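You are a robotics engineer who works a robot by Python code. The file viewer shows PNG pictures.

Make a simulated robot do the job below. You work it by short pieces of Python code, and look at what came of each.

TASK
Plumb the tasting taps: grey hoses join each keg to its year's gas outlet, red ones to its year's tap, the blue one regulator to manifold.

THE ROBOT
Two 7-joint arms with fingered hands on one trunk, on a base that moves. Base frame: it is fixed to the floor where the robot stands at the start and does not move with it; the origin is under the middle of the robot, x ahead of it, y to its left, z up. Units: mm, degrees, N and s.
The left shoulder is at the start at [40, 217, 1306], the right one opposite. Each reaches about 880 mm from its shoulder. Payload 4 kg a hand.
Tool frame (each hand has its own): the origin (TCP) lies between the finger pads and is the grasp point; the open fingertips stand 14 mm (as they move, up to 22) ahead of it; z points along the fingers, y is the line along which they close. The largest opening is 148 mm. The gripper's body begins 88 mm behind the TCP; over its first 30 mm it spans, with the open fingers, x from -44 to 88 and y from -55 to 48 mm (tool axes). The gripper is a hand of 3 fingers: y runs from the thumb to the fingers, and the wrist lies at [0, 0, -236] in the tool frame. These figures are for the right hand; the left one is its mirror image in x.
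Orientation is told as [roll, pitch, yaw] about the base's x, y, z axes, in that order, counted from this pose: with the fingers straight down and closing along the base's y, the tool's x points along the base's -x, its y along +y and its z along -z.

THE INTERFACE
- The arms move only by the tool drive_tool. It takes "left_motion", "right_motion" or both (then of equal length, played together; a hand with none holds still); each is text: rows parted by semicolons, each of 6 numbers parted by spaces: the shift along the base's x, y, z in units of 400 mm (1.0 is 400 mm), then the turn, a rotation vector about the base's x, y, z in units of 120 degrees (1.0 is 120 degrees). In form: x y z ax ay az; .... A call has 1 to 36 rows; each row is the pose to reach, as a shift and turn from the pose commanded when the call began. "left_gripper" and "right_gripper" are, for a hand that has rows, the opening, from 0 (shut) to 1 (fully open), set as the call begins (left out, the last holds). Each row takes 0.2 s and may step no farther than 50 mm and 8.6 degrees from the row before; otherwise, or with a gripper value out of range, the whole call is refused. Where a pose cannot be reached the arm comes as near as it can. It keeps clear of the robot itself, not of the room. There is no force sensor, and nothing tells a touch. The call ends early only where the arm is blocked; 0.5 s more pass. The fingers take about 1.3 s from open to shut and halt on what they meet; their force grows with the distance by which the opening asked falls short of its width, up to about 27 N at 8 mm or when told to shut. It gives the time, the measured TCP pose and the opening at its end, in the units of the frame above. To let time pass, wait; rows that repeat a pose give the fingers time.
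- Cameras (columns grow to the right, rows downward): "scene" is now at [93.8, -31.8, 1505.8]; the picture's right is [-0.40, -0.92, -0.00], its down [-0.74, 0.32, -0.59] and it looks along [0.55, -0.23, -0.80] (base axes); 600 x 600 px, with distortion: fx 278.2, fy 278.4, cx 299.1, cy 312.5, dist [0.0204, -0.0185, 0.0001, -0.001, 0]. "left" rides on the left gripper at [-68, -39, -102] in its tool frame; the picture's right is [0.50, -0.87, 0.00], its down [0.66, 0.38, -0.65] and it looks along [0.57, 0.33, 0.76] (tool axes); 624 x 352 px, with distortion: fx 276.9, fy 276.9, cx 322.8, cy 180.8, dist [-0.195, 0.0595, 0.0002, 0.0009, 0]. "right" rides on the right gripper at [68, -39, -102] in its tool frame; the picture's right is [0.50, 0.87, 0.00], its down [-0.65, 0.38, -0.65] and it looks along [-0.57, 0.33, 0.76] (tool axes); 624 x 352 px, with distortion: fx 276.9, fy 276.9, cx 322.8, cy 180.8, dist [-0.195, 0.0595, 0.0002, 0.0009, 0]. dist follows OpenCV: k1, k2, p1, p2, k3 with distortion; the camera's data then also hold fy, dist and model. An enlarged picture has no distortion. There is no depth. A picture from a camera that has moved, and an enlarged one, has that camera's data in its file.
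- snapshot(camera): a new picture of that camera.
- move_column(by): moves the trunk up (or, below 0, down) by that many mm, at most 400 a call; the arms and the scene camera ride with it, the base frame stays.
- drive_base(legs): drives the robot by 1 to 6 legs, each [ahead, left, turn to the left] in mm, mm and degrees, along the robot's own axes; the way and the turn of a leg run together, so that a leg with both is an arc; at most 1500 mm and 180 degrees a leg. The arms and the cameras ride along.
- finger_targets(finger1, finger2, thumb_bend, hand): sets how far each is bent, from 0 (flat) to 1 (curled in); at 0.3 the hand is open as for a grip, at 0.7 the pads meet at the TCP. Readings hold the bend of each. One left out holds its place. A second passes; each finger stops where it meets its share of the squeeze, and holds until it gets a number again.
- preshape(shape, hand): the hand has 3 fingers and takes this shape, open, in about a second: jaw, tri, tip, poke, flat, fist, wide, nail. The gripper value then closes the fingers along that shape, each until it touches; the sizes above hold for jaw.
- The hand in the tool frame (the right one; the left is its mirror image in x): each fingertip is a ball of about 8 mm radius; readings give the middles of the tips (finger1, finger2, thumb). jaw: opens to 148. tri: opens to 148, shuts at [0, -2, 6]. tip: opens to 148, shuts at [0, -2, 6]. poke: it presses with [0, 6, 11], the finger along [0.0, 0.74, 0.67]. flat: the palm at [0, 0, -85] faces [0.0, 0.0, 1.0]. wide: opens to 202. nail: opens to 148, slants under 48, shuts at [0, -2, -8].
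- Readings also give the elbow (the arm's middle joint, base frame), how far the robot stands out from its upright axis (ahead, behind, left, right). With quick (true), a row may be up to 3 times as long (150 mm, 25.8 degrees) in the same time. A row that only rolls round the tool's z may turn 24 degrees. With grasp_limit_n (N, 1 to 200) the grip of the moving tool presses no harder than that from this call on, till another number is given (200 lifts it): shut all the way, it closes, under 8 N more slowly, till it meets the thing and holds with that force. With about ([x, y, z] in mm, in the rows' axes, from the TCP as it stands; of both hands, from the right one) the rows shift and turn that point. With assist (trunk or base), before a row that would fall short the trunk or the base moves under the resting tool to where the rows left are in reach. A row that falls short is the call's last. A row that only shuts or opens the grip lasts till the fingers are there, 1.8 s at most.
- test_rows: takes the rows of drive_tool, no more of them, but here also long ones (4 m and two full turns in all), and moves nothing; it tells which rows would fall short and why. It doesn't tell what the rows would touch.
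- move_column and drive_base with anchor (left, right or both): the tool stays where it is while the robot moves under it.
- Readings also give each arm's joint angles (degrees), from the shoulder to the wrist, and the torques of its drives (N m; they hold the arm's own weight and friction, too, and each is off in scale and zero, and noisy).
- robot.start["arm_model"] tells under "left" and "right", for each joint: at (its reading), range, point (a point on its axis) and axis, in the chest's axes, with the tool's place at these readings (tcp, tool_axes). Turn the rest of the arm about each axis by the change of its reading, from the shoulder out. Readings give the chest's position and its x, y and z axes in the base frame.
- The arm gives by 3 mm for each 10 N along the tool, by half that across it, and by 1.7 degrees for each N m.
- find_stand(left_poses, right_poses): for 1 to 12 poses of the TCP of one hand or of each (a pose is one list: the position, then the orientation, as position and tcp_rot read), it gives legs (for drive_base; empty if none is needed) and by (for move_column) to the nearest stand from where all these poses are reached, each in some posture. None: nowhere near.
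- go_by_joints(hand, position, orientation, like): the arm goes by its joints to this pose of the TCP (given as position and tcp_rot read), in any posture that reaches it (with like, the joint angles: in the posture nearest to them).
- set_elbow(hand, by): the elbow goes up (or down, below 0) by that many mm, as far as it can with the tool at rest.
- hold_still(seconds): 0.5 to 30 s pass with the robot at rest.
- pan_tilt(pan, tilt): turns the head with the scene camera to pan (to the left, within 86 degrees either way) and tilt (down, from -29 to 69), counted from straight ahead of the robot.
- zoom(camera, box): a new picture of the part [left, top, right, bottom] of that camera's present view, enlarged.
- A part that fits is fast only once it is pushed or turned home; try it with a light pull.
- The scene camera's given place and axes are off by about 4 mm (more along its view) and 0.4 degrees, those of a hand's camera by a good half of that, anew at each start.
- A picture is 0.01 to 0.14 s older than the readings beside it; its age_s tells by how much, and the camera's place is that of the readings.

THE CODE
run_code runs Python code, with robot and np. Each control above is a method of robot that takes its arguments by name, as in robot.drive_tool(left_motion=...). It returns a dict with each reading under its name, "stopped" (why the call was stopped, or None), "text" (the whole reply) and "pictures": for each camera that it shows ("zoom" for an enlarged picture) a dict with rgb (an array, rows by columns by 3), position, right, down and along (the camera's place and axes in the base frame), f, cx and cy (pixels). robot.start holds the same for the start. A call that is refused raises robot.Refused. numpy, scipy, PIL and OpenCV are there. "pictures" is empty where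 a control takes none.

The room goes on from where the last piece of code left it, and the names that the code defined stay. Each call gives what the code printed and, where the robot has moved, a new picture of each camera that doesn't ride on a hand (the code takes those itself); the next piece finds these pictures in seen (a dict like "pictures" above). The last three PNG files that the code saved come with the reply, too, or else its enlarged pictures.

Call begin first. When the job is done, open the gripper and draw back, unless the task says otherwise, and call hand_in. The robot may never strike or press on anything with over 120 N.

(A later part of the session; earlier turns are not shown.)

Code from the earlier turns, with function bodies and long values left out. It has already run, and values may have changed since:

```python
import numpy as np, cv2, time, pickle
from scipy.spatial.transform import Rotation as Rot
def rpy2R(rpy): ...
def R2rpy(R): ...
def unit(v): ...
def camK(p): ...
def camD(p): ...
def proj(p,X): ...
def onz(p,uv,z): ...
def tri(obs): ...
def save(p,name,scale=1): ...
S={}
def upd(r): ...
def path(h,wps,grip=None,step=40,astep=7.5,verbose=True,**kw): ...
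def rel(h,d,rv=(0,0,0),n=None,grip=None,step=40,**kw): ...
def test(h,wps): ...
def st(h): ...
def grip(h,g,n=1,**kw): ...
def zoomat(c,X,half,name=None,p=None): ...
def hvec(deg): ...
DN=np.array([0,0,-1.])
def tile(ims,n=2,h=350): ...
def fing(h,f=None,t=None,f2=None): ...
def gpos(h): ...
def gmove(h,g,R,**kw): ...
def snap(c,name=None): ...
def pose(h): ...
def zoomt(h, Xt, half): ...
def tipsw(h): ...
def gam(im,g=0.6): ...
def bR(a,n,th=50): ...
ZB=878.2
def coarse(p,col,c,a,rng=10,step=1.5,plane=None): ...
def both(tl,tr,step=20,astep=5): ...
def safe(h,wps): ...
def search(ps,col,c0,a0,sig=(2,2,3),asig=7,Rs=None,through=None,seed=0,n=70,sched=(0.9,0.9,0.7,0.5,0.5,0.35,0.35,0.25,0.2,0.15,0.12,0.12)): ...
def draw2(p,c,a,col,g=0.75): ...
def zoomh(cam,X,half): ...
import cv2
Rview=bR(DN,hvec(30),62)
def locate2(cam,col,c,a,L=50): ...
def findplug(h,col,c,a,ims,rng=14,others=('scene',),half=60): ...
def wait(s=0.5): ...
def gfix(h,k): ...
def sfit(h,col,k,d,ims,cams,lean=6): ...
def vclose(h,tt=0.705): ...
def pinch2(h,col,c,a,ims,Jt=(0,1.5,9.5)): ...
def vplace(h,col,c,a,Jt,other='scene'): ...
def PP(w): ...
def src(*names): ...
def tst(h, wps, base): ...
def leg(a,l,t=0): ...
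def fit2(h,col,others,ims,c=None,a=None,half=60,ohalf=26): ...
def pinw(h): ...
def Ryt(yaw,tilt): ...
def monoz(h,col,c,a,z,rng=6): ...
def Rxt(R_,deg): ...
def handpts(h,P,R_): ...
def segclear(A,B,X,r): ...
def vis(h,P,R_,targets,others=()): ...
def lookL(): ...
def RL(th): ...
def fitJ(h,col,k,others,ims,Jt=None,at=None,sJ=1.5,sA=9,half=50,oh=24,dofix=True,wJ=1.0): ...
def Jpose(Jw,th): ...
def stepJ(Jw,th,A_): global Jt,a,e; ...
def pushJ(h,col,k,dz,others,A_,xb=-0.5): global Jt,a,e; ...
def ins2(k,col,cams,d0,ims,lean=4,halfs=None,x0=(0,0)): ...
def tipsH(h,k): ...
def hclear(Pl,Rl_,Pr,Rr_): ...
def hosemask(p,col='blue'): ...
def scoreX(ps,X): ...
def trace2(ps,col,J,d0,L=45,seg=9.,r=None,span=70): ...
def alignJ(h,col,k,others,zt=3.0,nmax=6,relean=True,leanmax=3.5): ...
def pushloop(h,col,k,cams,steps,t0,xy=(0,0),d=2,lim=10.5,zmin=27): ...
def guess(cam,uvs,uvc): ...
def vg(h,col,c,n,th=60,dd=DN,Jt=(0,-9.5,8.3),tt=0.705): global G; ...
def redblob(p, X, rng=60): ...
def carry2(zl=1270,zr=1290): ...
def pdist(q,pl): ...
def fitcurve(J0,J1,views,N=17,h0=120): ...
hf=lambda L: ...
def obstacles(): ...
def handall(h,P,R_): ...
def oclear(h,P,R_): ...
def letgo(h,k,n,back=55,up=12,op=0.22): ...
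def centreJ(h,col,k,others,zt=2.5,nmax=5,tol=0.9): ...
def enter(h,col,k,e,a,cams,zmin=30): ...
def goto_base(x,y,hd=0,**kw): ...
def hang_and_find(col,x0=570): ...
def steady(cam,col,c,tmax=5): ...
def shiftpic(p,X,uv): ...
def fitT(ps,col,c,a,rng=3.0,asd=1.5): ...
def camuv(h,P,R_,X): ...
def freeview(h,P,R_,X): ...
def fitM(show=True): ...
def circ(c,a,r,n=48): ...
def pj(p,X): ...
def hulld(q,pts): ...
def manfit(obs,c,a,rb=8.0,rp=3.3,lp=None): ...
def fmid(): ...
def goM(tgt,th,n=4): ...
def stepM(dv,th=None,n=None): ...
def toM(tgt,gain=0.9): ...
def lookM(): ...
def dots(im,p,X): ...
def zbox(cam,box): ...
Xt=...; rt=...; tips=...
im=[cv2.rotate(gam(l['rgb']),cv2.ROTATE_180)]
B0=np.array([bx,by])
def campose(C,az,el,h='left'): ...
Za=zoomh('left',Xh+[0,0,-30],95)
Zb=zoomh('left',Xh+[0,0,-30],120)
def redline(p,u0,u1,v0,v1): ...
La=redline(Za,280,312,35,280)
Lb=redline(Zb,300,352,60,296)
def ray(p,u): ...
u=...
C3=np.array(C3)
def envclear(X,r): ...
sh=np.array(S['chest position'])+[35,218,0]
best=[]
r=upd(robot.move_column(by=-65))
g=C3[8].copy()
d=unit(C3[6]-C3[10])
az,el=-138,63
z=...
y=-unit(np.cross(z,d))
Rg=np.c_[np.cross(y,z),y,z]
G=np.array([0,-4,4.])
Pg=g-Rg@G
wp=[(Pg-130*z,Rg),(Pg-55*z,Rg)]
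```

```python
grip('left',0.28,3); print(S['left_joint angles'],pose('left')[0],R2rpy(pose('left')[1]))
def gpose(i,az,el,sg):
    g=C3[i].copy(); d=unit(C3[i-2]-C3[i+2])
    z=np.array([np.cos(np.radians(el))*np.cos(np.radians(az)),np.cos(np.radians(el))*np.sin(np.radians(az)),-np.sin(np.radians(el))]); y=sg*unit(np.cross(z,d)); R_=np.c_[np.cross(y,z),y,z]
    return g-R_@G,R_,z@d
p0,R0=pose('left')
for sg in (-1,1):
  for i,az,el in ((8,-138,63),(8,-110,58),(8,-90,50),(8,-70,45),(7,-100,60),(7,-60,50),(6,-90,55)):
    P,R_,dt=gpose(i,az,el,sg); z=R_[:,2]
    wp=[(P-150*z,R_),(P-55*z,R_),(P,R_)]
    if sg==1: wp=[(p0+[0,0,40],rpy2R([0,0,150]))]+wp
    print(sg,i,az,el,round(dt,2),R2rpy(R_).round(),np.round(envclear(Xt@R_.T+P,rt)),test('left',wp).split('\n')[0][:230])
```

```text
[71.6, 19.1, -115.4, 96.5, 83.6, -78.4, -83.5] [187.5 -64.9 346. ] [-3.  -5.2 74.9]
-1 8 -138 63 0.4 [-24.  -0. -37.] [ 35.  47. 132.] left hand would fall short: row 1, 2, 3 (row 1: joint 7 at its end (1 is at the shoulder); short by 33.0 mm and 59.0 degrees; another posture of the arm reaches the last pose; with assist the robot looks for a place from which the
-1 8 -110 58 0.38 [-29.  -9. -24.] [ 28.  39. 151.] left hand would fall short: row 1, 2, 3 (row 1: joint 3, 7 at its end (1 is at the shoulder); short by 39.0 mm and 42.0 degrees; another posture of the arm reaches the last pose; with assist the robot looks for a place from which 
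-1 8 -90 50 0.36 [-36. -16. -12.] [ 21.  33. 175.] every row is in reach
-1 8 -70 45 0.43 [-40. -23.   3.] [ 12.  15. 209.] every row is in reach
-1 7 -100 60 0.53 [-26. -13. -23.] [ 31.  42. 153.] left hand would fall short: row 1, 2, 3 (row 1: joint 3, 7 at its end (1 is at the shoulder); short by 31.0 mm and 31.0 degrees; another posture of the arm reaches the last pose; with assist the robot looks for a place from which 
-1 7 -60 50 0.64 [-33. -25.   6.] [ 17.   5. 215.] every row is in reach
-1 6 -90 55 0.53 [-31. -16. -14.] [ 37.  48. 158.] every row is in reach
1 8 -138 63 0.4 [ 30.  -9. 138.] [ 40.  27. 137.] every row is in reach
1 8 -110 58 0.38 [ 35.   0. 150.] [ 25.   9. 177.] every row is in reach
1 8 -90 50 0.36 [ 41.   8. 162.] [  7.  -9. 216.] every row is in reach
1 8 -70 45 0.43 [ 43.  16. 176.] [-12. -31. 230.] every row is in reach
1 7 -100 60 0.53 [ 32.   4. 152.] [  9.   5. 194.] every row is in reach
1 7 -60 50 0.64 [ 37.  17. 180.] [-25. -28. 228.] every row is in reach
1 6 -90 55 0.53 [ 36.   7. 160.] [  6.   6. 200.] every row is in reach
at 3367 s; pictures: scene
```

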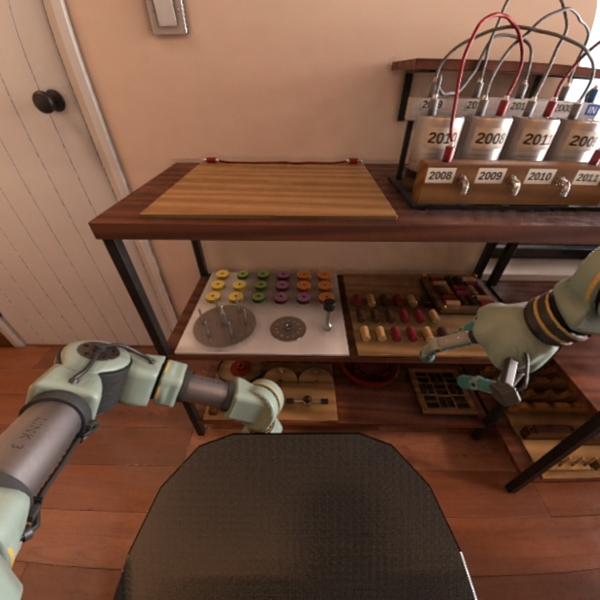

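```python
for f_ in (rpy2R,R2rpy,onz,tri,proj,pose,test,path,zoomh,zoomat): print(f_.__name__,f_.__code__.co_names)
R0=np.diag([-1.,1,-1]); print(R2rpy(pose('left')[1]),S['left_tcp_rot'],pose('left')[1].round(2))
```

```text
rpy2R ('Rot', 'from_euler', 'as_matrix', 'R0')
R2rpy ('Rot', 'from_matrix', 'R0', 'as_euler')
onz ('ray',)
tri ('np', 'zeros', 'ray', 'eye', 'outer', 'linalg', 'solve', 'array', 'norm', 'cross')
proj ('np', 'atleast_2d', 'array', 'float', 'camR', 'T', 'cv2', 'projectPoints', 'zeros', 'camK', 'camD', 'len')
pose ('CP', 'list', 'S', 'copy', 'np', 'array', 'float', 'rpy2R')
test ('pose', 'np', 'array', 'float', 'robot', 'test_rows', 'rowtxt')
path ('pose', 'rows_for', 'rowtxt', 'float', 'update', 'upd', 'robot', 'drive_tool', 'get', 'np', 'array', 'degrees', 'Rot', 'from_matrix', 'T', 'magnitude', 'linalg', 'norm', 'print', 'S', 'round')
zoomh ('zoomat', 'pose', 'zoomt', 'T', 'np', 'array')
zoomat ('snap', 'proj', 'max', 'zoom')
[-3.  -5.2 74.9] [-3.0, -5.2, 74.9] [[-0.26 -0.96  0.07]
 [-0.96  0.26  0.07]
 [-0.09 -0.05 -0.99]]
at 3367 s; pictures: none, as the robot has not moved
```

```python
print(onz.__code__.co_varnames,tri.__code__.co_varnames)
def ray(p,uv):
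    q=cv2.undistortPointsIter(np.array(uv,float).reshape(1,1,2),camK(p),camD(p),None,None,(cv2.TERM_CRITERIA_COUNT|cv2.TERM_CRITERIA_EPS,60,1e-9)).ravel()
    return np.array(p['position'],float),unit(np.array(p['along'])+np.array(p['right'])*q[0]+np.array(p['down'])*q[1])
X_=np.array([100,-80,170.]); l=snap('left'); print(onz(l,proj(l,X_),170),onz(Za,proj(Za,X_),170),tri([(Za,proj(Za,X_)),(Zb,proj(Zb,X_))]))
pc,Rc=pose('left')
for sg in (-1,1):
  for i,az,el in ((8,-138,63),(8,-110,58),(8,-90,50),(7,-100,60),(6,-90,55)):
    P,R_,dt=gpose(i,az,el,sg); z=R_[:,2]
    wp=[(P-150*z,R_),(P-55*z,R_),(P,R_)]
    if sg==1: wp=[(pc+[0,0,40],rpy2R([0,0,150]))]+wp
    print(sg,i,az,el,round(dt,2),R2rpy(R_).round(),np.round(envclear(Xt@R_.T+P,rt)),test('left',wp).split('\n')[0][:200])
```

```text
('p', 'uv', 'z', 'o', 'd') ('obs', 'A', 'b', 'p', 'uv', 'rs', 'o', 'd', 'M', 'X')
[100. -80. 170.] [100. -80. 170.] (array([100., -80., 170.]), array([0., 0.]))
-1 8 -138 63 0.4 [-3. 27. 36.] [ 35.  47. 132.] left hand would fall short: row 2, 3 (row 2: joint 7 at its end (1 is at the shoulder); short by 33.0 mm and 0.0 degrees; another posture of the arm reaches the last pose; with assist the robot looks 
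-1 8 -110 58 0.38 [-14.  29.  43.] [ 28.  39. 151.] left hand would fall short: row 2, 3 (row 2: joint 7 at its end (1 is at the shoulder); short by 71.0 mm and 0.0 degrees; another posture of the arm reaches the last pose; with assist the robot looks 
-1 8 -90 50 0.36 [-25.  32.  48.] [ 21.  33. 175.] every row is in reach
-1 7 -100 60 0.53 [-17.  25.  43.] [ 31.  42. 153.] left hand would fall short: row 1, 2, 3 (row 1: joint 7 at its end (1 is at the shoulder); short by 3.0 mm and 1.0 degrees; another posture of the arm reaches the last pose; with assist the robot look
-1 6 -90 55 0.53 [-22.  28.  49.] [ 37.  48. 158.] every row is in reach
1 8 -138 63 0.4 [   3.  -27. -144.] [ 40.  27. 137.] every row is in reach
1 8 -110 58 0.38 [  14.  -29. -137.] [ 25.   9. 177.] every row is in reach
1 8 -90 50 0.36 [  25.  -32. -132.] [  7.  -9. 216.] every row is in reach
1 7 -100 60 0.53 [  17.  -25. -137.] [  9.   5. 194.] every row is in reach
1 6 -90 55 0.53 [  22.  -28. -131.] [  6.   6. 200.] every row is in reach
at 3367 s; pictures: scene
```

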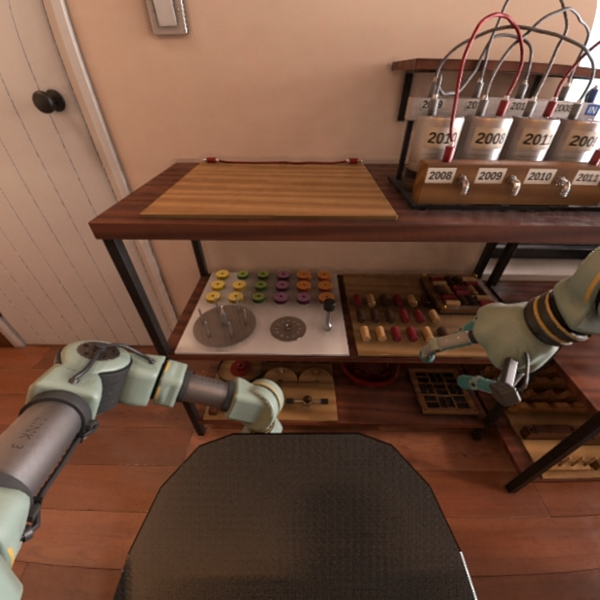

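```python
G=np.array([0,-4,4.]); Pg,Rg,dt=gpose(8,-140,61,1); z=Rg[:,2]; g=C3[8].copy(); print(np.round(envclear(Xt@Rg.T+Pg,rt)))
wp=[(pc+[0,0,20],rpy2R([0,0,150])),(Pg-150*z,Rg),(Pg-55*z,Rg)]; safe('left',wp+[(Pg,Rg)]); path('left',wp,step=14); wait(1)
def showhose():
    Zc=zoomh('left',g,130); im=gam(Zc['rgb']).copy()
    for X in C3: u=proj(Zc,X); cv2.circle(im,(int(u[0]),int(u[1])),2,(0,255,0),-1)
    u=proj(Zc,g); cv2.circle(im,(int(u[0]),int(u[1])),6,(255,255,0),1); return Zc,im
Zc,im=showhose(); save(im,'a.png'); print(S['left_elbow'],S['left_joint angles'])
```

```text
[ 45.  32. 129.]
left at [134.2 -62.6 213.2] rpy [   1.7  -28.8 -144.2] err [ 0.11 -1.51 -0.97] 0.4 gap 41.5
[68.3, 150.1, 612.4] [50.5, 17.9, -103.3, 55.0, 121.4, -65.1, -8.5]
at 3374 s; pictures: scene, a.png
```

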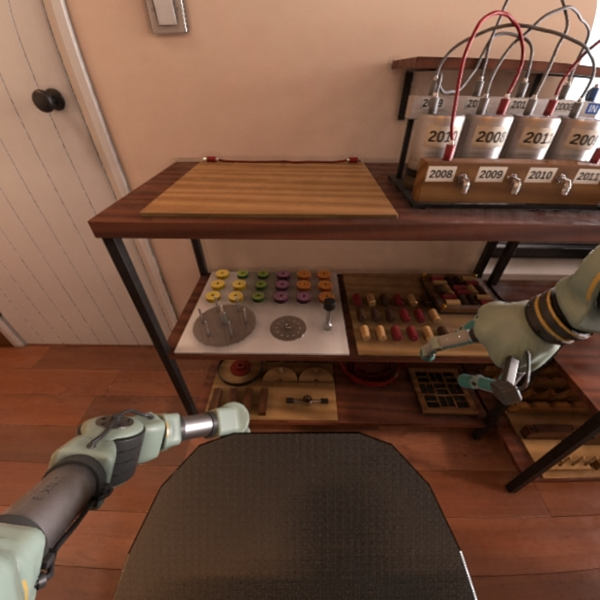

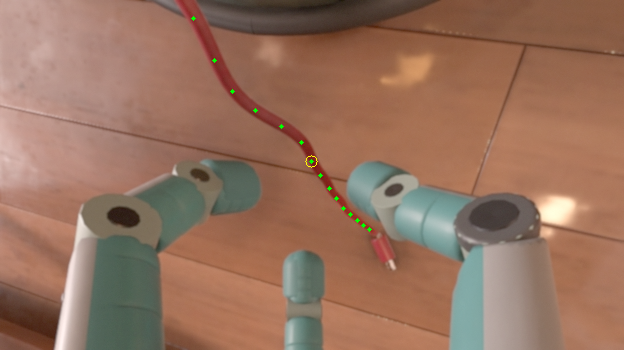

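```python
path('left',[(Pg,Rg)],step=7); wait(0.8); e=gpos('left')-g; rel('left',-e*0.9,n=2); wait(0.6)
Zc=zoomt('left',G,75); im=gam(Zc['rgb']).copy()
for X in C3: u=proj(Zc,X); cv2.circle(im,(int(u[0]),int(u[1])),2,(0,255,0),-1)
P,R_=Zc['tcp']; print(((C3[6:11]-P)@R_).round(1)); save(im,'a.png')
```

```text
left at [111.1 -77.9 167.7] rpy [   2.   -29.2 -144.4] err [-2.56  0.33  1.63] 0.3 gap 41.5
[[ 25.8  -1.6  18.4]
 [ 11.7  -2.6  12.5]
 [ -2.   -3.7   5.1]
 [-15.6  -5.1   0.6]
 [-28.6  -1.5  -2.6]]
at 3379 s; pictures: scene, a.png
```

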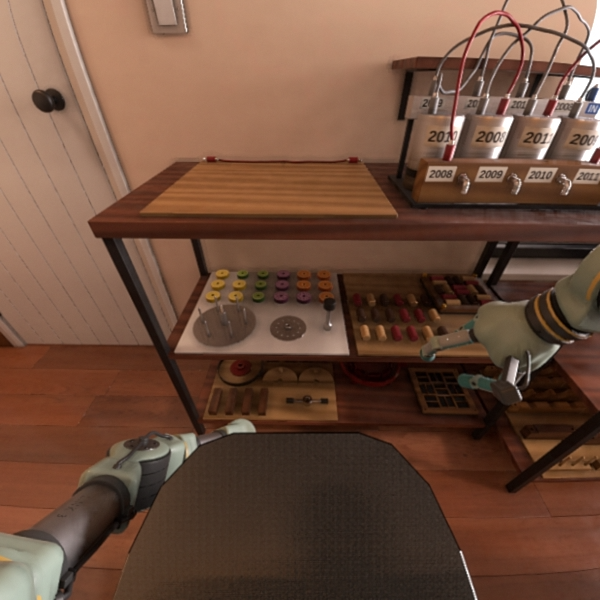

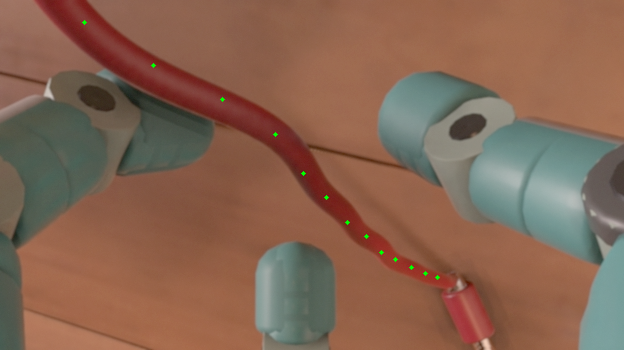

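```python
rel('left',z*3,n=2); wait(0.3); grip('left',0,4); wait(0.6); print(tips('left').ravel(),S['left_finger_gap'])
i1=gam(zoomt('left',G,90)['rgb'])
rel('left',[8,6,35],n=6); wait(0.7); print(tips('left').ravel(),S['left_finger_gap'])
save(tile([i1,gam(zoomt('left',G,90)['rgb']),gam(snap('left')['rgb'])]),'a.png')
```

```text
[-1.9  1.9  4.4  5.5  2.8  6.   0.1 -4.9  6.6] 0.0
[-1.9  1.9  4.4  5.5  2.8  6.   0.1 -4.9  6.6] 0.0
at 3386 s; pictures: scene, a.png
```

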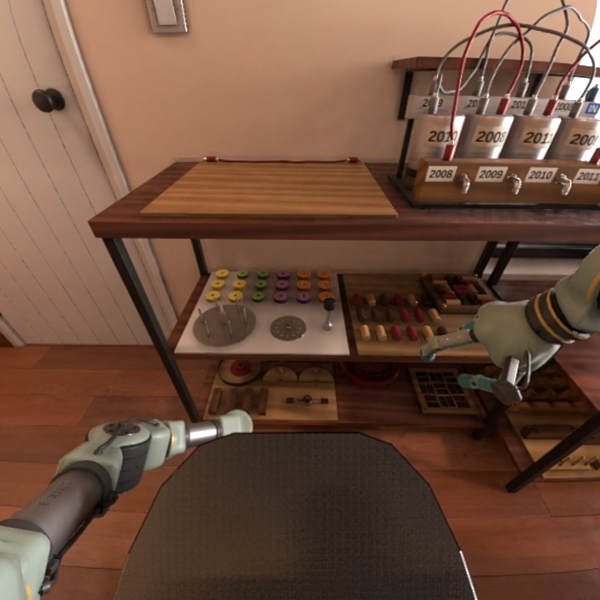

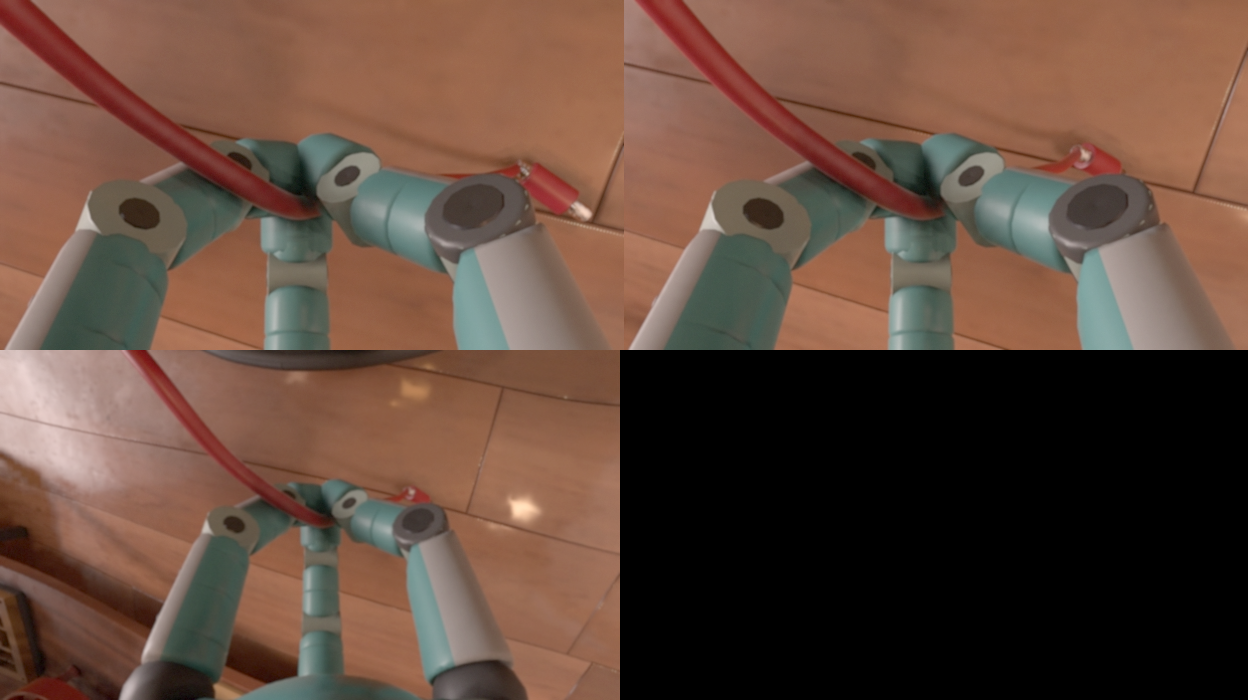

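```python
P,R_=pose('left'); Rv=rpy2R([0,-12,-144]); path('left',[(P+[0,0,50],Rv)],step=5,astep=2); wait(0.5); im=[gam(snap('left')['rgb'])]
for i in range(2):
    r=upd(robot.move_column(by=80)); wait(1); print(pose('left')[0]); im.append(gam(snap('left')['rgb']))
save(tile(im),'a.png')
```

```text
left at [123.4 -72.1 249. ] rpy [   0.1  -12.  -144. ] err [1.35 0.64 0.6 ] 0.1 gap 0.0
[122.2 -73.2 328.6]
[122. -74. 410.]
at 3396 s; pictures: scene, a.png
```

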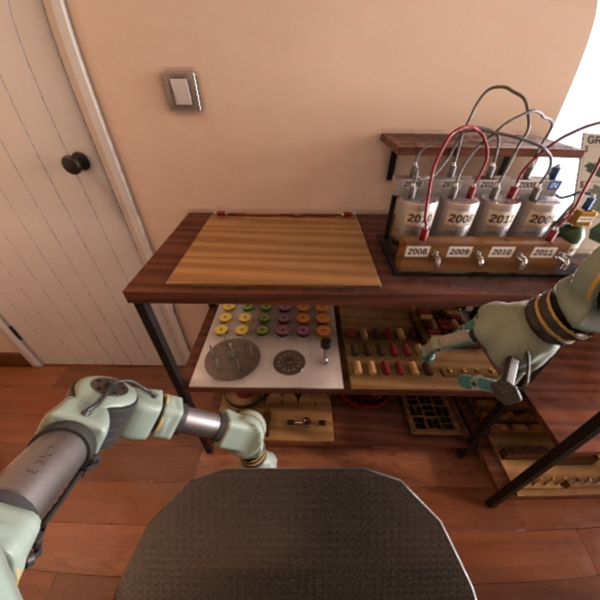

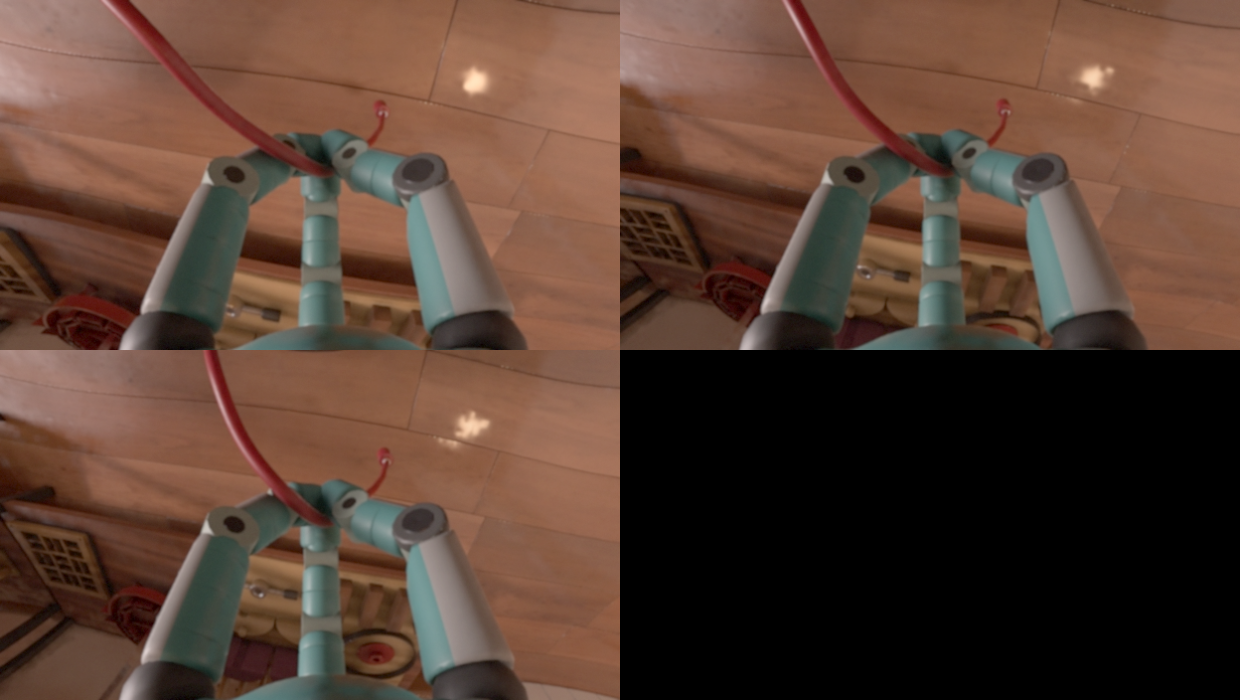

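```python
im=[]
for by_ in (60,100,150):
    r=upd(robot.move_column(by=by_)); wait(1.5); print(pose('left')[0],S['trunk travel left (down, up)']); im.append(gam(snap('left')['rgb']))
wp=[(np.array([170,-40,950.]),rpy2R([0,0,-115])),(np.array([210,-40,1160.]),rpy2R([0,0,-90]))]; safe('left',wp); path('left',wp,step=9,astep=2); wait(3)
im.append(gam(snap('left')['rgb'])); save(tile(im),'a.png')
```

```text
[122.6 -72.1 470. ] [-234.0, 272.0]
[121.3 -73.2 568.8] [-334.0, 172.0]
[122.2 -74.5 719.5] [-484.0, 22.0]
left at [ 208.5  -40.3 1159.5] rpy [  0.    0.2 -90.4] err [-1.5 -0.3 -0.5] 0.4 gap 0.0
at 3423 s; pictures: scene, a.png
```

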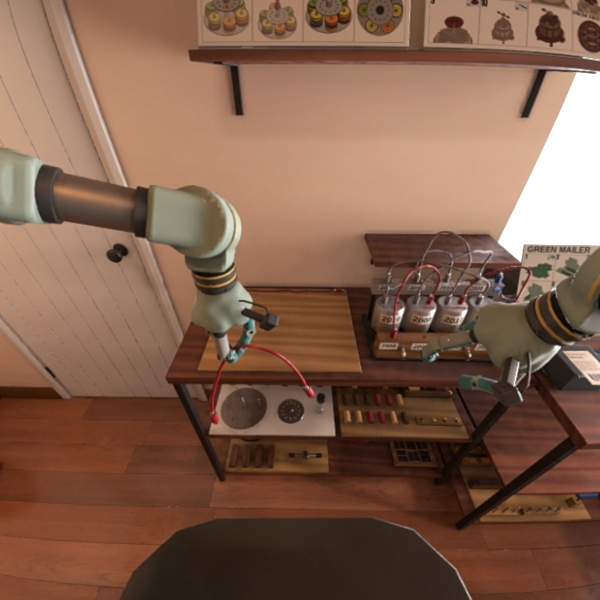

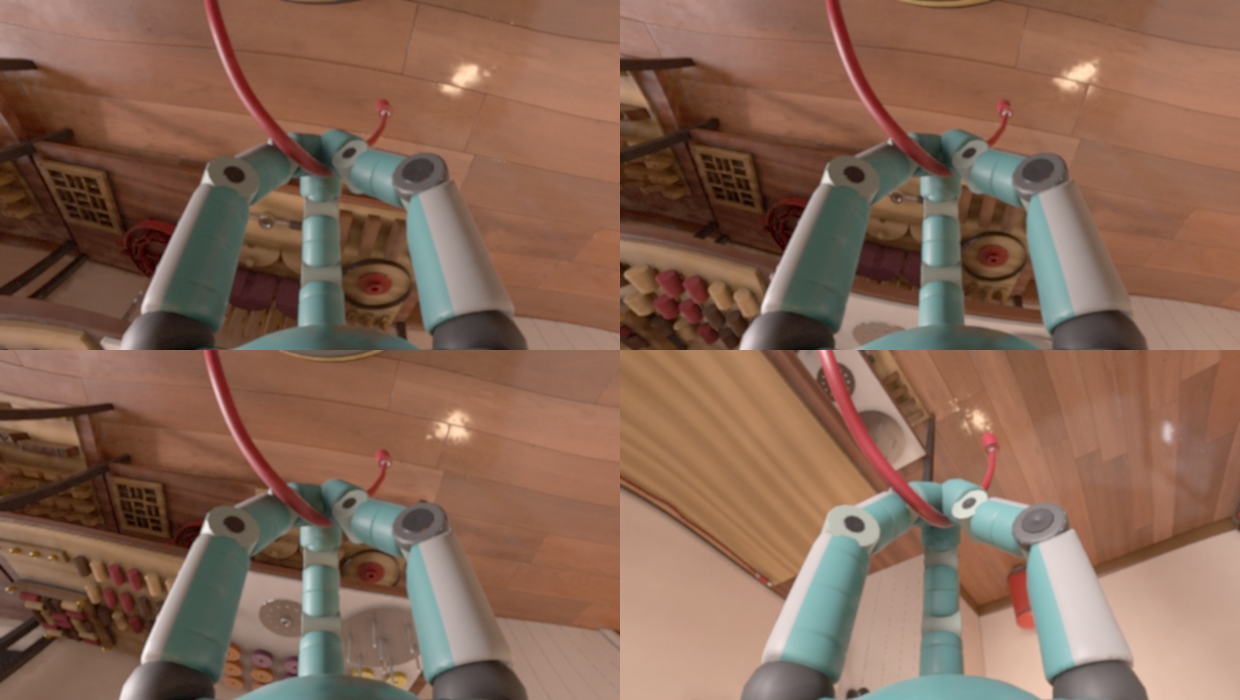

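```python
rel('left',[40,0,15],n=8); goto_base(-120,-110,0); goto_base(12,-92,0); wait(1)
print(pose('left')[0]); P,R_=pose('left'); rel('left',np.array([545,-20,1175])-P,n=14)
wp=[(np.array([430,-310,1130.]),Rview)]; safe('right',wp); path('right',wp,grip=0.4,step=25); wait(8)
s=snap('scene'); r_=snap('right'); save(gam(r_['rgb']),'a.png')
```

```text
base [-116.5, -106.4, 0.2] None
base [8.0, -95.2, -0.1] None
[ 501.8   19.  1176.7]
right at [ 430.8 -308.  1130.6] rpy [ 28.    0.1 -60. ] err [0.8 2.  0.6] 0.1 gap 59.8
at 3445 s; pictures: scene, a.png
```

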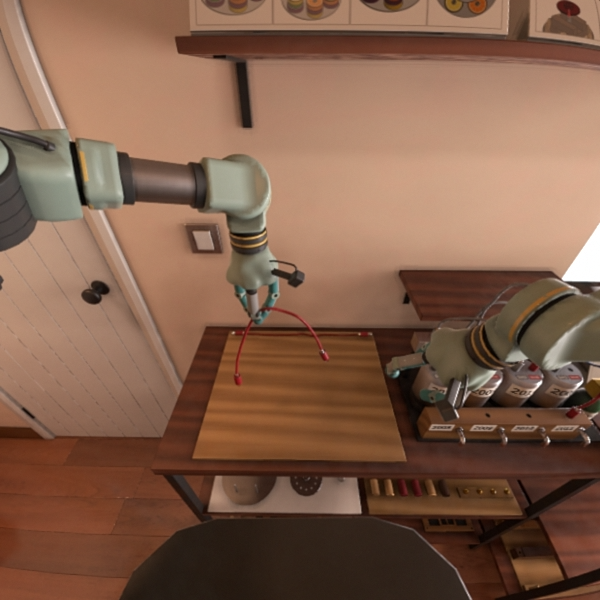

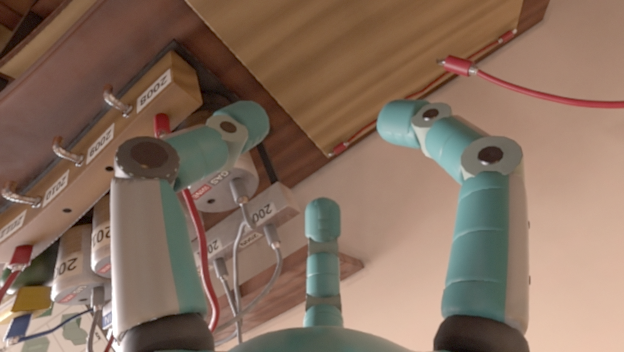

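```python
X,r=tri([(s,(323,355)),(r_,(459,66))]); print(X,r)
Zs=zoomat('scene',X,28); V=zoomh('right',X,55)
c,a,sc=search([Zs,V],'red',X,unit([0,-0.3,-1]),sig=(4,4,4),asig=14); print(c,a,sc)
c,a,pts,im=locate2('right','red',c,a); save(tile(im),'a.png'); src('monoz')
```

```text
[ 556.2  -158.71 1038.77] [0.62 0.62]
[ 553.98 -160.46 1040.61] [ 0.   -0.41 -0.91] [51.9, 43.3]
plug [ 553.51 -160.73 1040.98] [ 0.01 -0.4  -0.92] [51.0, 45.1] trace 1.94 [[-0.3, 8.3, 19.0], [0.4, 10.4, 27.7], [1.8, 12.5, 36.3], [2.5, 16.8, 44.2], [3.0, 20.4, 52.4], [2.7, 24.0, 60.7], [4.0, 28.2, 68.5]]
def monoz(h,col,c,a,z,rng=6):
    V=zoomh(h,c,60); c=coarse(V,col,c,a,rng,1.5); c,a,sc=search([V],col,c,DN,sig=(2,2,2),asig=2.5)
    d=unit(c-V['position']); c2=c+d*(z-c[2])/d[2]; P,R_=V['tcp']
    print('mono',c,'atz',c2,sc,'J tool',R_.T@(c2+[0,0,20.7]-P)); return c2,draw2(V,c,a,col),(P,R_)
at 3445 s; pictures: a.png
```

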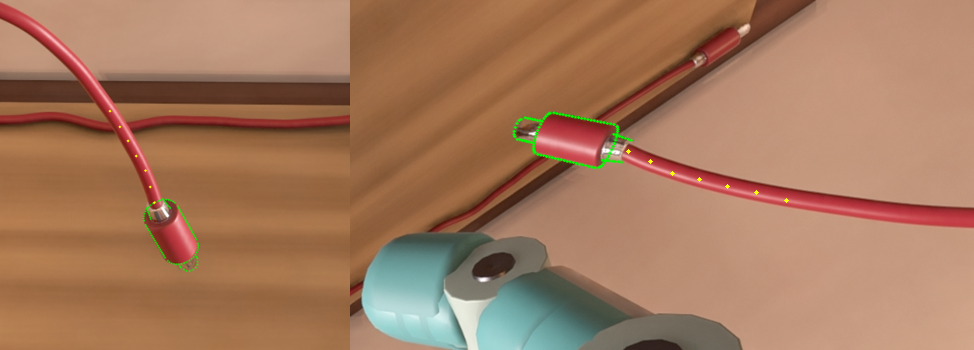

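```python
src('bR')
def vg2(h,col,c,dd,n,th=56,Jt=(0,-9.5,8.3),tt=0.705):
    global G
    G=np.array(Jt,float); z=c[2]; dd=unit(dd); R_=bR(dd,n,th); J=c-20.7*dd; n=unit(n-(n@dd)*dd)
    wp=[(J-70*n-14*dd-R_@G,R_),(J-30*n-3*dd-R_@G,R_)]; safe(h,wp+[(J-R_@G,R_)]); path(h,wp,grip=0.4,step=14,verbose=False); wait(2)
    def mono(c,rng=6):
        V=zoomh(h,c,60); c1=coarse(V,col,c,dd,rng,1.5); c1,a,sc=search([V],col,c1,dd,sig=(2,2,2),asig=2.5)
        d=unit(c1-V['position']); c2=c1+d*(z-c1[2])/d[2]; P,R1=V['tcp']; print('mono',c1,'atz',c2,sc,'J tool',R1.T@(c2-20.7*dd-P)); return c2,draw2(V,c1,a,col),(P,R1)
    c,im,_=mono(c,9); gmove(h,c-20.7*dd,R_,step=7,verbose=False); wait(1.5)
    for i in range(3):
        c,im,(P,R1)=mono(c); e=R1.T@(c-20.7*dd-P)-G
        if np.linalg.norm(e)<1.4: break
        rel(h,R1@e*0.85,n=3); wait(1.5)
    ims=[im]
    fing(h,0.66,0.59); fing(h,0.71,None); print(tips(h).ravel()); ims.append(gam(zoomt(h,[0,-4,14],50)['rgb']))
    if abs(tips(h)[0,0]-tips(h)[1,0])<15.8:
        fing(h,None,0.665); fing(h,None,tt); wait(1); print(tips(h).ravel())
        P,R1=pose(h); findplug(h,col,P+R1@np.array([0,-11,30]),R1@unit([0,-0.3,0.95]),ims,rng=8,others=(),half=50)
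    else: print('FINGERS PINCH THE HOSE')
    return ims
dd=unit([0,-0.34,-0.94])
XL,rL=handall('left',*pose('left'))
for n in (45,60,75):
    R_=bR(dd,hvec(n),55); P=c-20.7*a-R_@np.array([0,-9.5,8.3]); XR,rR=handall('right',P,R_)
    print(n,R2rpy(R_).round(),(np.linalg.norm(XL[:,None]-XR[None],axis=2)-rL[:,None]-rR[None]).min().round(),test('right',[(P,R_)])[:40])
```

```text
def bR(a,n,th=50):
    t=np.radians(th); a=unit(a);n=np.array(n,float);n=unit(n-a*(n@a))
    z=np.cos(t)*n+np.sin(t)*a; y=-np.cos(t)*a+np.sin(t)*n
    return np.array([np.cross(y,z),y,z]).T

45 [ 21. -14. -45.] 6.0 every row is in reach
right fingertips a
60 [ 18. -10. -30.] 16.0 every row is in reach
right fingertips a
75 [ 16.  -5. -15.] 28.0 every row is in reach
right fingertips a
at 3445 s; pictures: scene
```

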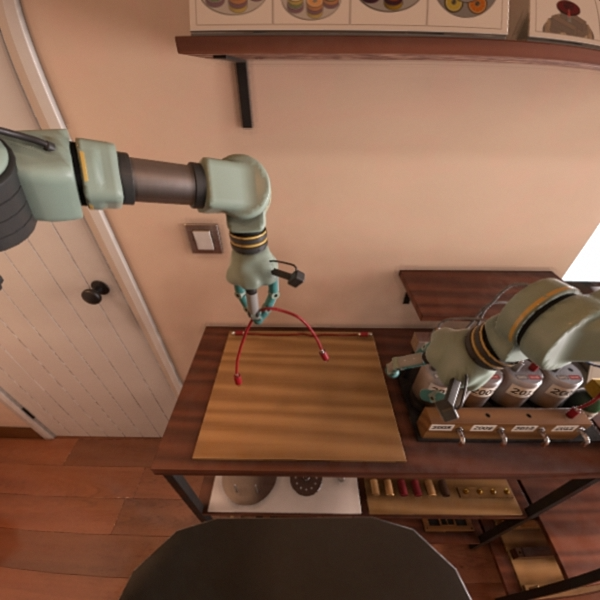

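```python
ims=vg2('right','red',c,unit([0.01,-0.38,-0.925]),hvec(75),th=55); save(tile(ims),'a.png')
```

```text
mono [ 551.78 -159.8  1042.81] atz [ 553.27 -159.02 1040.98] [52.5] J tool [-0.74 15.75 28.37]
mono [ 553.5  -158.69 1041.61] atz [ 554.02 -158.55 1040.98] [51.9] J tool [ -0.04 -10.55   9.18]
[  7.4   3.3   5.2  -7.7   2.8   6.2   0.4 -29.1   4.6]
[  7.8   5.8   6.5  -7.4   4.9   6.1   0.3 -11.8   6.9]
plug [ 555.47 -145.87 1039.83] [ 0.23 -0.07 -0.97] [33.7] tool (array([  1.93, -10.51,  29.97]), array([-0.12, -0.24,  0.96]))
at 3459 s; pictures: scene, a.png
```

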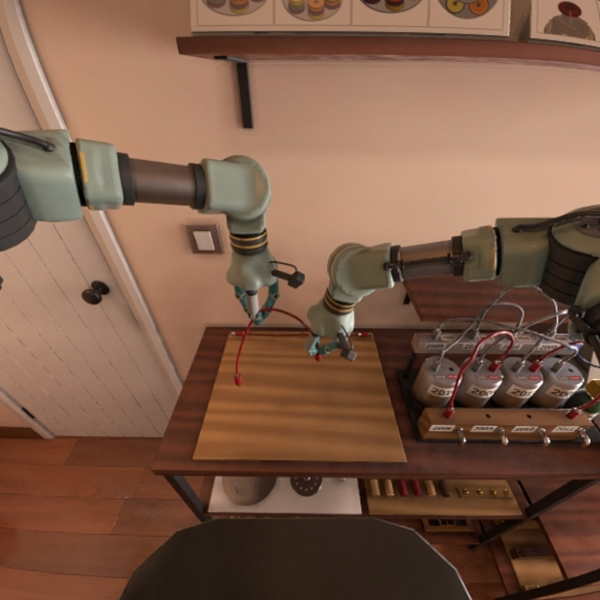

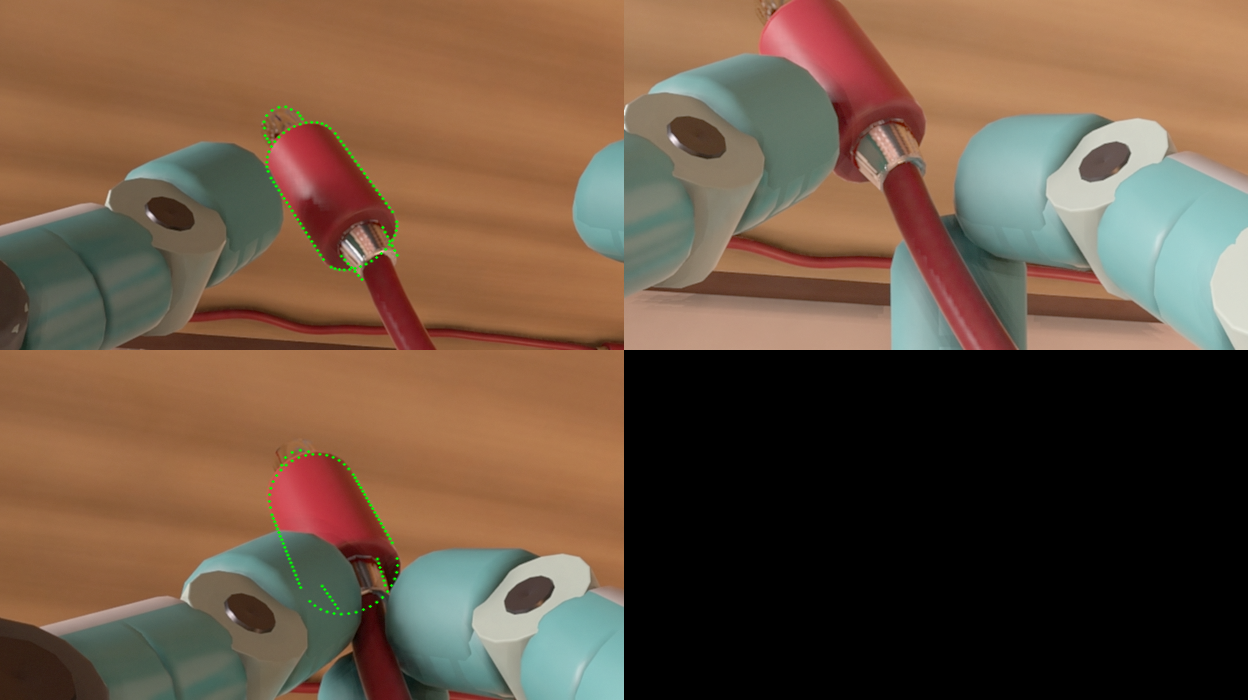

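```python
Rr=bR(DN,hvec(70),62); pl,Rl=pose('left')
pr=pose('right')[0]; m=(pr+[-15,-45,70],Rot.from_rotvec(0.6*Rot.from_matrix(Rr@pose('right')[1].T).as_rotvec()).as_matrix()@pose('right')[1]); tr=(np.array([510,-235,1235.]),Rr)
safe('right',[m,tr]); both((pl+[0,-10,0],Rl),m,step=8,astep=3); both((np.array([545,-62,1180.]),Rl),tr,step=8,astep=3); wait(1)
i1=zoomat('scene',np.array([540,-140,1180.]),110)['rgb']; print(tips('right').ravel())
grip('left',0.4,3); wait(1); rel('left',[0,45,50],n=6); wait(0.5)
save(tile([i1,zoomat('scene',np.array([540,-140,1180.]),110)['rgb'],gam(snap('left')['rgb'])]),'a.png'); print(tips('right').ravel())
```

```text
left at [ 545.3  -30.  1174.2] err [ 0.2 -1.3 -1.2] 0.0 q [ 117.   15. -116.   84.  145.  -91.   86.] elbow [ 374.  193. 1464.]
right at [ 539.4 -189.6 1140.6] err [-0.2  -2.11 -0.86] 0.3 q [ 109.   36. -109.  104.  121.  -66.   10.] elbow [ 345. -502. 1410.]
left at [ 543.4  -63.3 1179.6] err [-1.6 -1.3 -0.4] 0.0 q [ 117.   11. -115.   81.  147.  -91.   88.] elbow [ 378.  163. 1465.]
right at [ 510.1 -232.8 1234.4] err [ 0.1  2.2 -0.6] 0.2 q [ 118.   46. -106.  106.  137.  -73.    6.] elbow [ 295. -554. 1436.]
[10.6  5.3  7.8 -9.   2.9  6.7  0.4 -7.   5. ]
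[ 7.6  4.   6.4 -6.9  3.3  5.8  0.6 -7.4  4.8]
at 3472 s; pictures: scene, a.png
```

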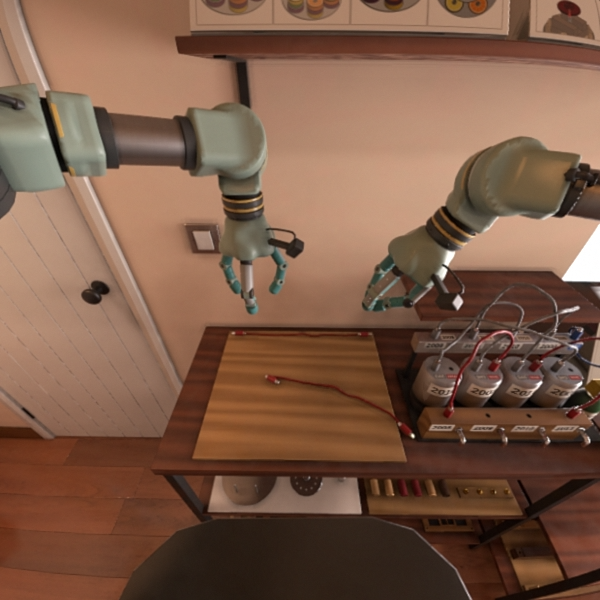

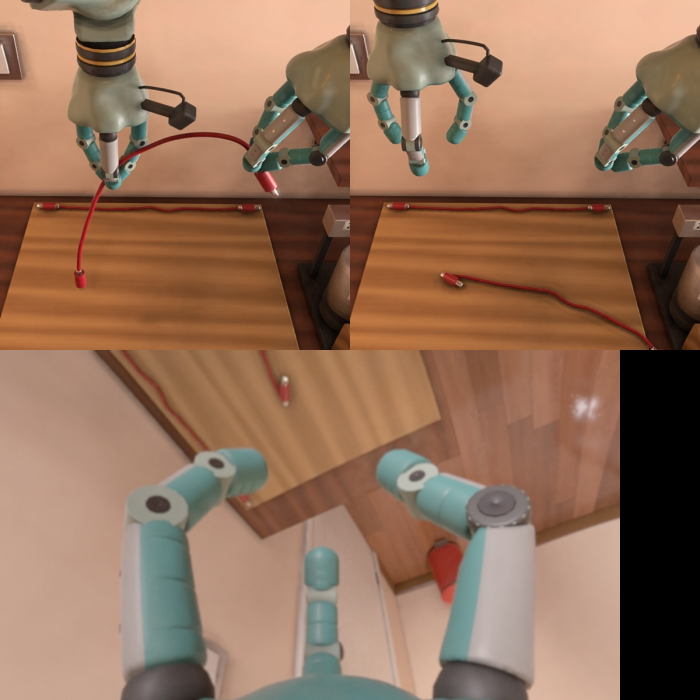

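```python
grip('right',0.4,2); rel('left',[-30,90,0],n=6)
s=snap('scene'); X1=onz(s,(272,379),878); X2=onz(s,(405,429),878); print(X1,X2)
Z1=zoomat('scene',X1+[0,-20,0],35); Z2=zoomat('scene',X2+[10,15,0],35); save(tile([Z1['rgb'],Z2['rgb']],2,h=600),'a.png')
```

```text
[607.39 -24.36 878.  ] [ 457.67 -359.72  878.  ]
at 3475 s; pictures: scene, a.png
```

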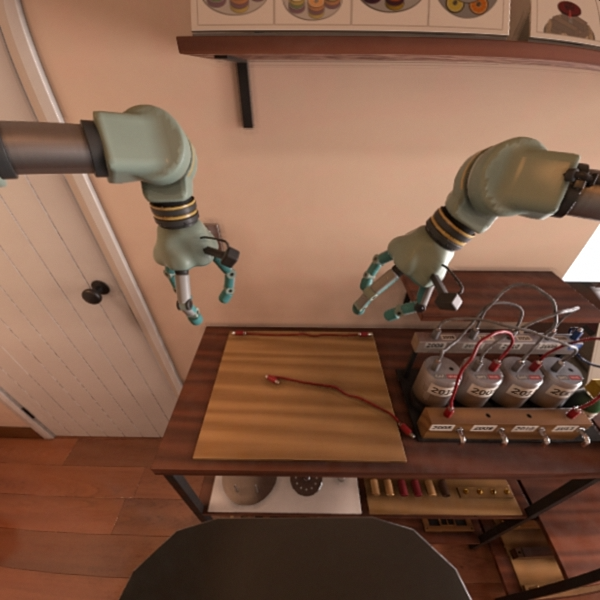

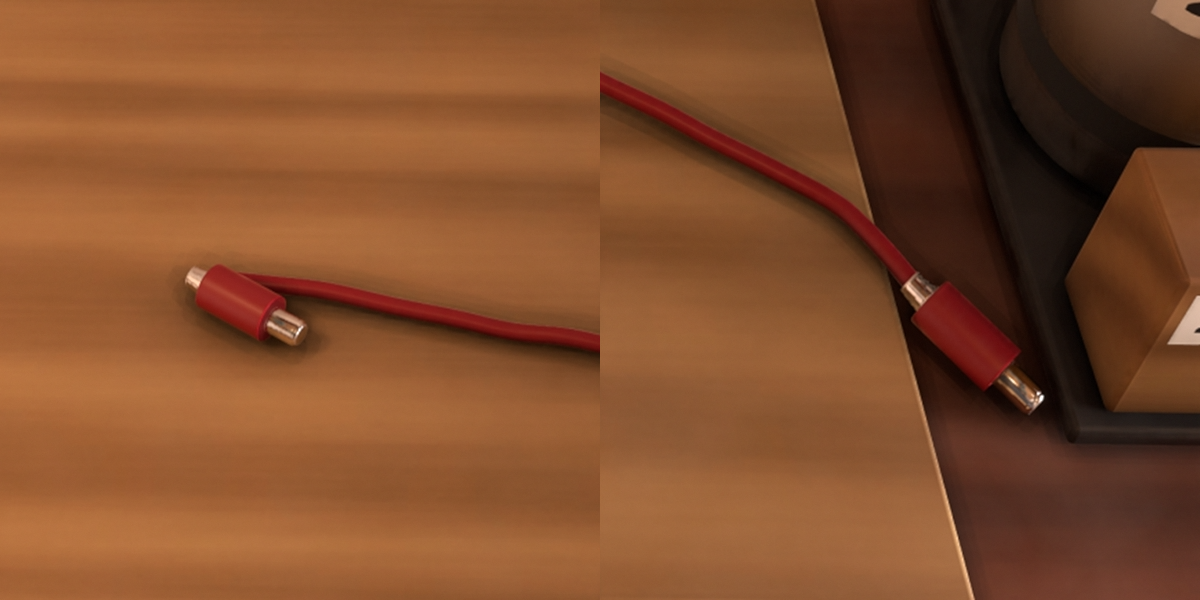

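```python
wp=[(np.array([421,-340,1190.]),Rview)]; safe('right',wp); path('right',wp,grip=0.4,step=25)
c=onz(Z1,(241,303),ZB); a=unit(onz(Z1,(305,335),ZB)-onz(Z1,(190,275),ZB)); c,a,sc=search([Z1],'red',c,a,sig=(2,2,0.5),asig=4); print(c,a,sc)
R_=rpy2R([0,0,-90]); wp=[(np.array([c[0]+10,c[1]+20,1020.]),R_),(np.array([c[0]+10,c[1],935.]),R_)]; safe('left',wp); path('left',wp,grip=0.5); wait(1)
V=zoomh('left',c,75); c,a,sc=search([V],'red',np.array([c[0],c[1],ZB]),a,sig=(3,3,0.5),asig=4); J=c-20.7*a; print(c,a,sc,'J',J,'pin',c+24.2*a,tips('left'))
save(tile([draw2(V,c,a,'red')]),'a.png')
```

```text
right at [ 420.8 -343.  1193.7] rpy [ 28.4   0.4 -59.5] err [-0.2 -3.   3.7] 0.8 gap 57.9
[607.12 -24.12 878.21] [-0.53 -0.85 -0.  ] [56.7]
left at [613.4 -22.9 935. ] rpy [  0.   0. -90.] err [-3.72  1.22  0.  ] 0.0 gap 73.0
[607.72 -24.54 877.97] [-0.55 -0.84  0.03] [52.6] J [619.01  -7.21 877.3 ] pin [594.52 -44.81 878.75] [[-39.   22.1   6.4]
 [ 38.7  22.2   6.2]
 [ -0.5 -44.3   5.1]]
at 3480 s; pictures: scene, a.png
```

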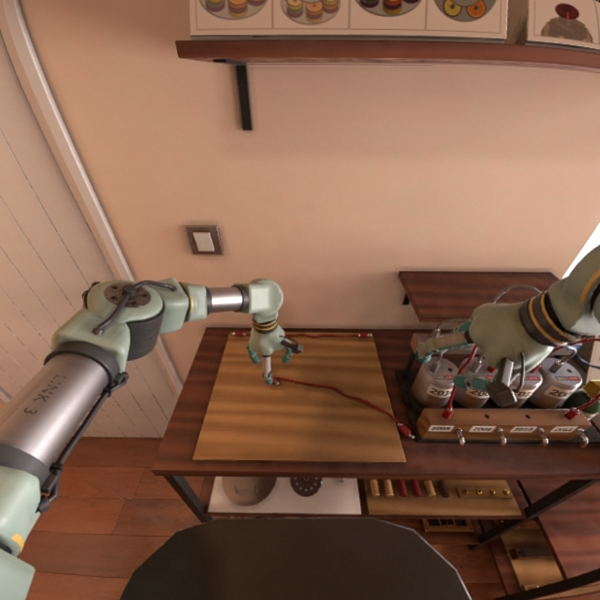

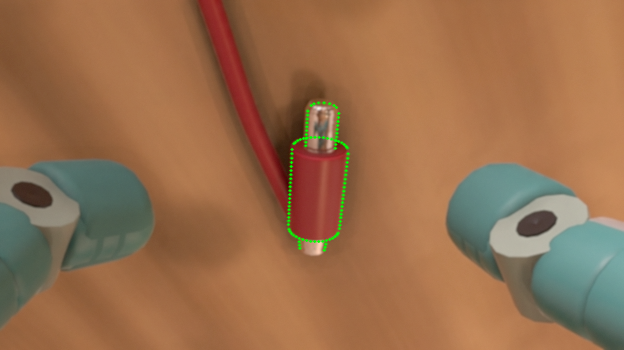

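```python
T=tips('left')[2].copy(); R_=rpy2R([0,0,-90])
def th_at(r,ang,z=881.5): return (np.r_[J[:2]+r*hvec(ang)[:2],z]-R_@T,R_)
wp=[th_at(54,-107,900),th_at(54,-107)]; safe('left',wp); path('left',wp,step=7); wait(0.5); print(tipsw('left').round(1)); im=[gam(zoomh('left',c,75)['rgb'])]
e=tipsw('left')[2]-np.r_[J[:2]+54*hvec(-107)[:2],881.5]; rel('left',-e*0.9,n=2)
wp=[th_at(41,a_) for a_ in (-112,-130,-150,-170)]; path('left',wp,step=4); wait(1); im.append(gam(zoomh('left',J+[-20,0,0],80)['rgb']))
save(tile(im),'a.png')
```

```text
Traceback (most recent call last):
  File "code494", line 3, in <module>
    wp=[th_at(54,-107,900),th_at(54,-107)]; safe('left',wp); path('left',wp,step=7); wait(0.5); print(tipsw('left').round(1)); im=[gam(zoomh('left',c,75)['rgb'])]
                                            ~~~~^^^^^^^^^^^
  File "code71", line 3, in safe
    if not t.startswith('every row'): raise RuntimeError(t)
                                      ^^^^^^^^^^^^^^^^^^^^^
RuntimeError: left hand would fall short: row 2 (row 2: the arm is stretched; short by 19.0 mm and 0.0 degrees; the last pose is in reach with the trunk moved by -50.0 mm; with assist the robot looks for a place from which the rows are in reach)
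left fingertips at the last pose, as now bent (base frame): [[669.0, -98.0, 883.0], [669.0, -20.0, 883.0], [603.0, -59.0, 882.0]]
at 3480 s; pictures: scene
```

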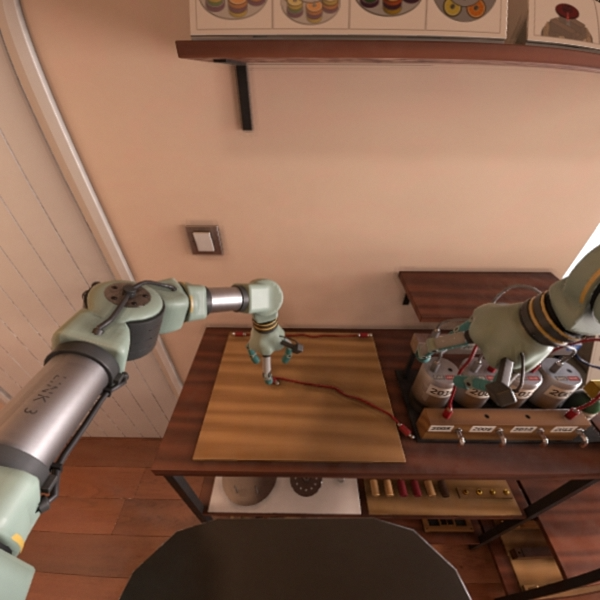

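```python
R_=bR(DN,hvec(0),75)
wp=[th_at(54,-107,905),th_at(54,-107)]; safe('left',wp+[th_at(41,-112),th_at(41,-245)]); path('left',wp,step=7); wait(0.5); print(tipsw('left').round(1)); im=[gam(zoomh('left',c,75)['rgb'])]
e=tipsw('left')[2]-np.r_[J[:2]+54*hvec(-107)[:2],881.5]; rel('left',-e*0.9,n=2)
wp=[th_at(41,a_) for a_ in (-112,-130,-150,-170)]; path('left',wp,step=4); wait(1); im.append(gam(zoomh('left',J+[-20,0,0],80)['rgb']))
save(tile(im+[zoomat('scene',J+[-20,0,0],40)['rgb']]),'a.png')
```

```text
left at [644.3 -60.2 899.9] rpy [ 15.2   0.2 -89.8] err [-0.39 -1.85  2.01] 0.3 gap 73.0
[[666.9 -98.3 899.5]
 [666.8 -20.6 900. ]
 [602.4 -59.8 883.5]]
left at [621.  -11.7 895.9] rpy [ 15.2   0.2 -89.9] err [ 0.9   2.13 -1.99] 0.3 gap 73.0
at 3489 s; pictures: scene, a.png
```

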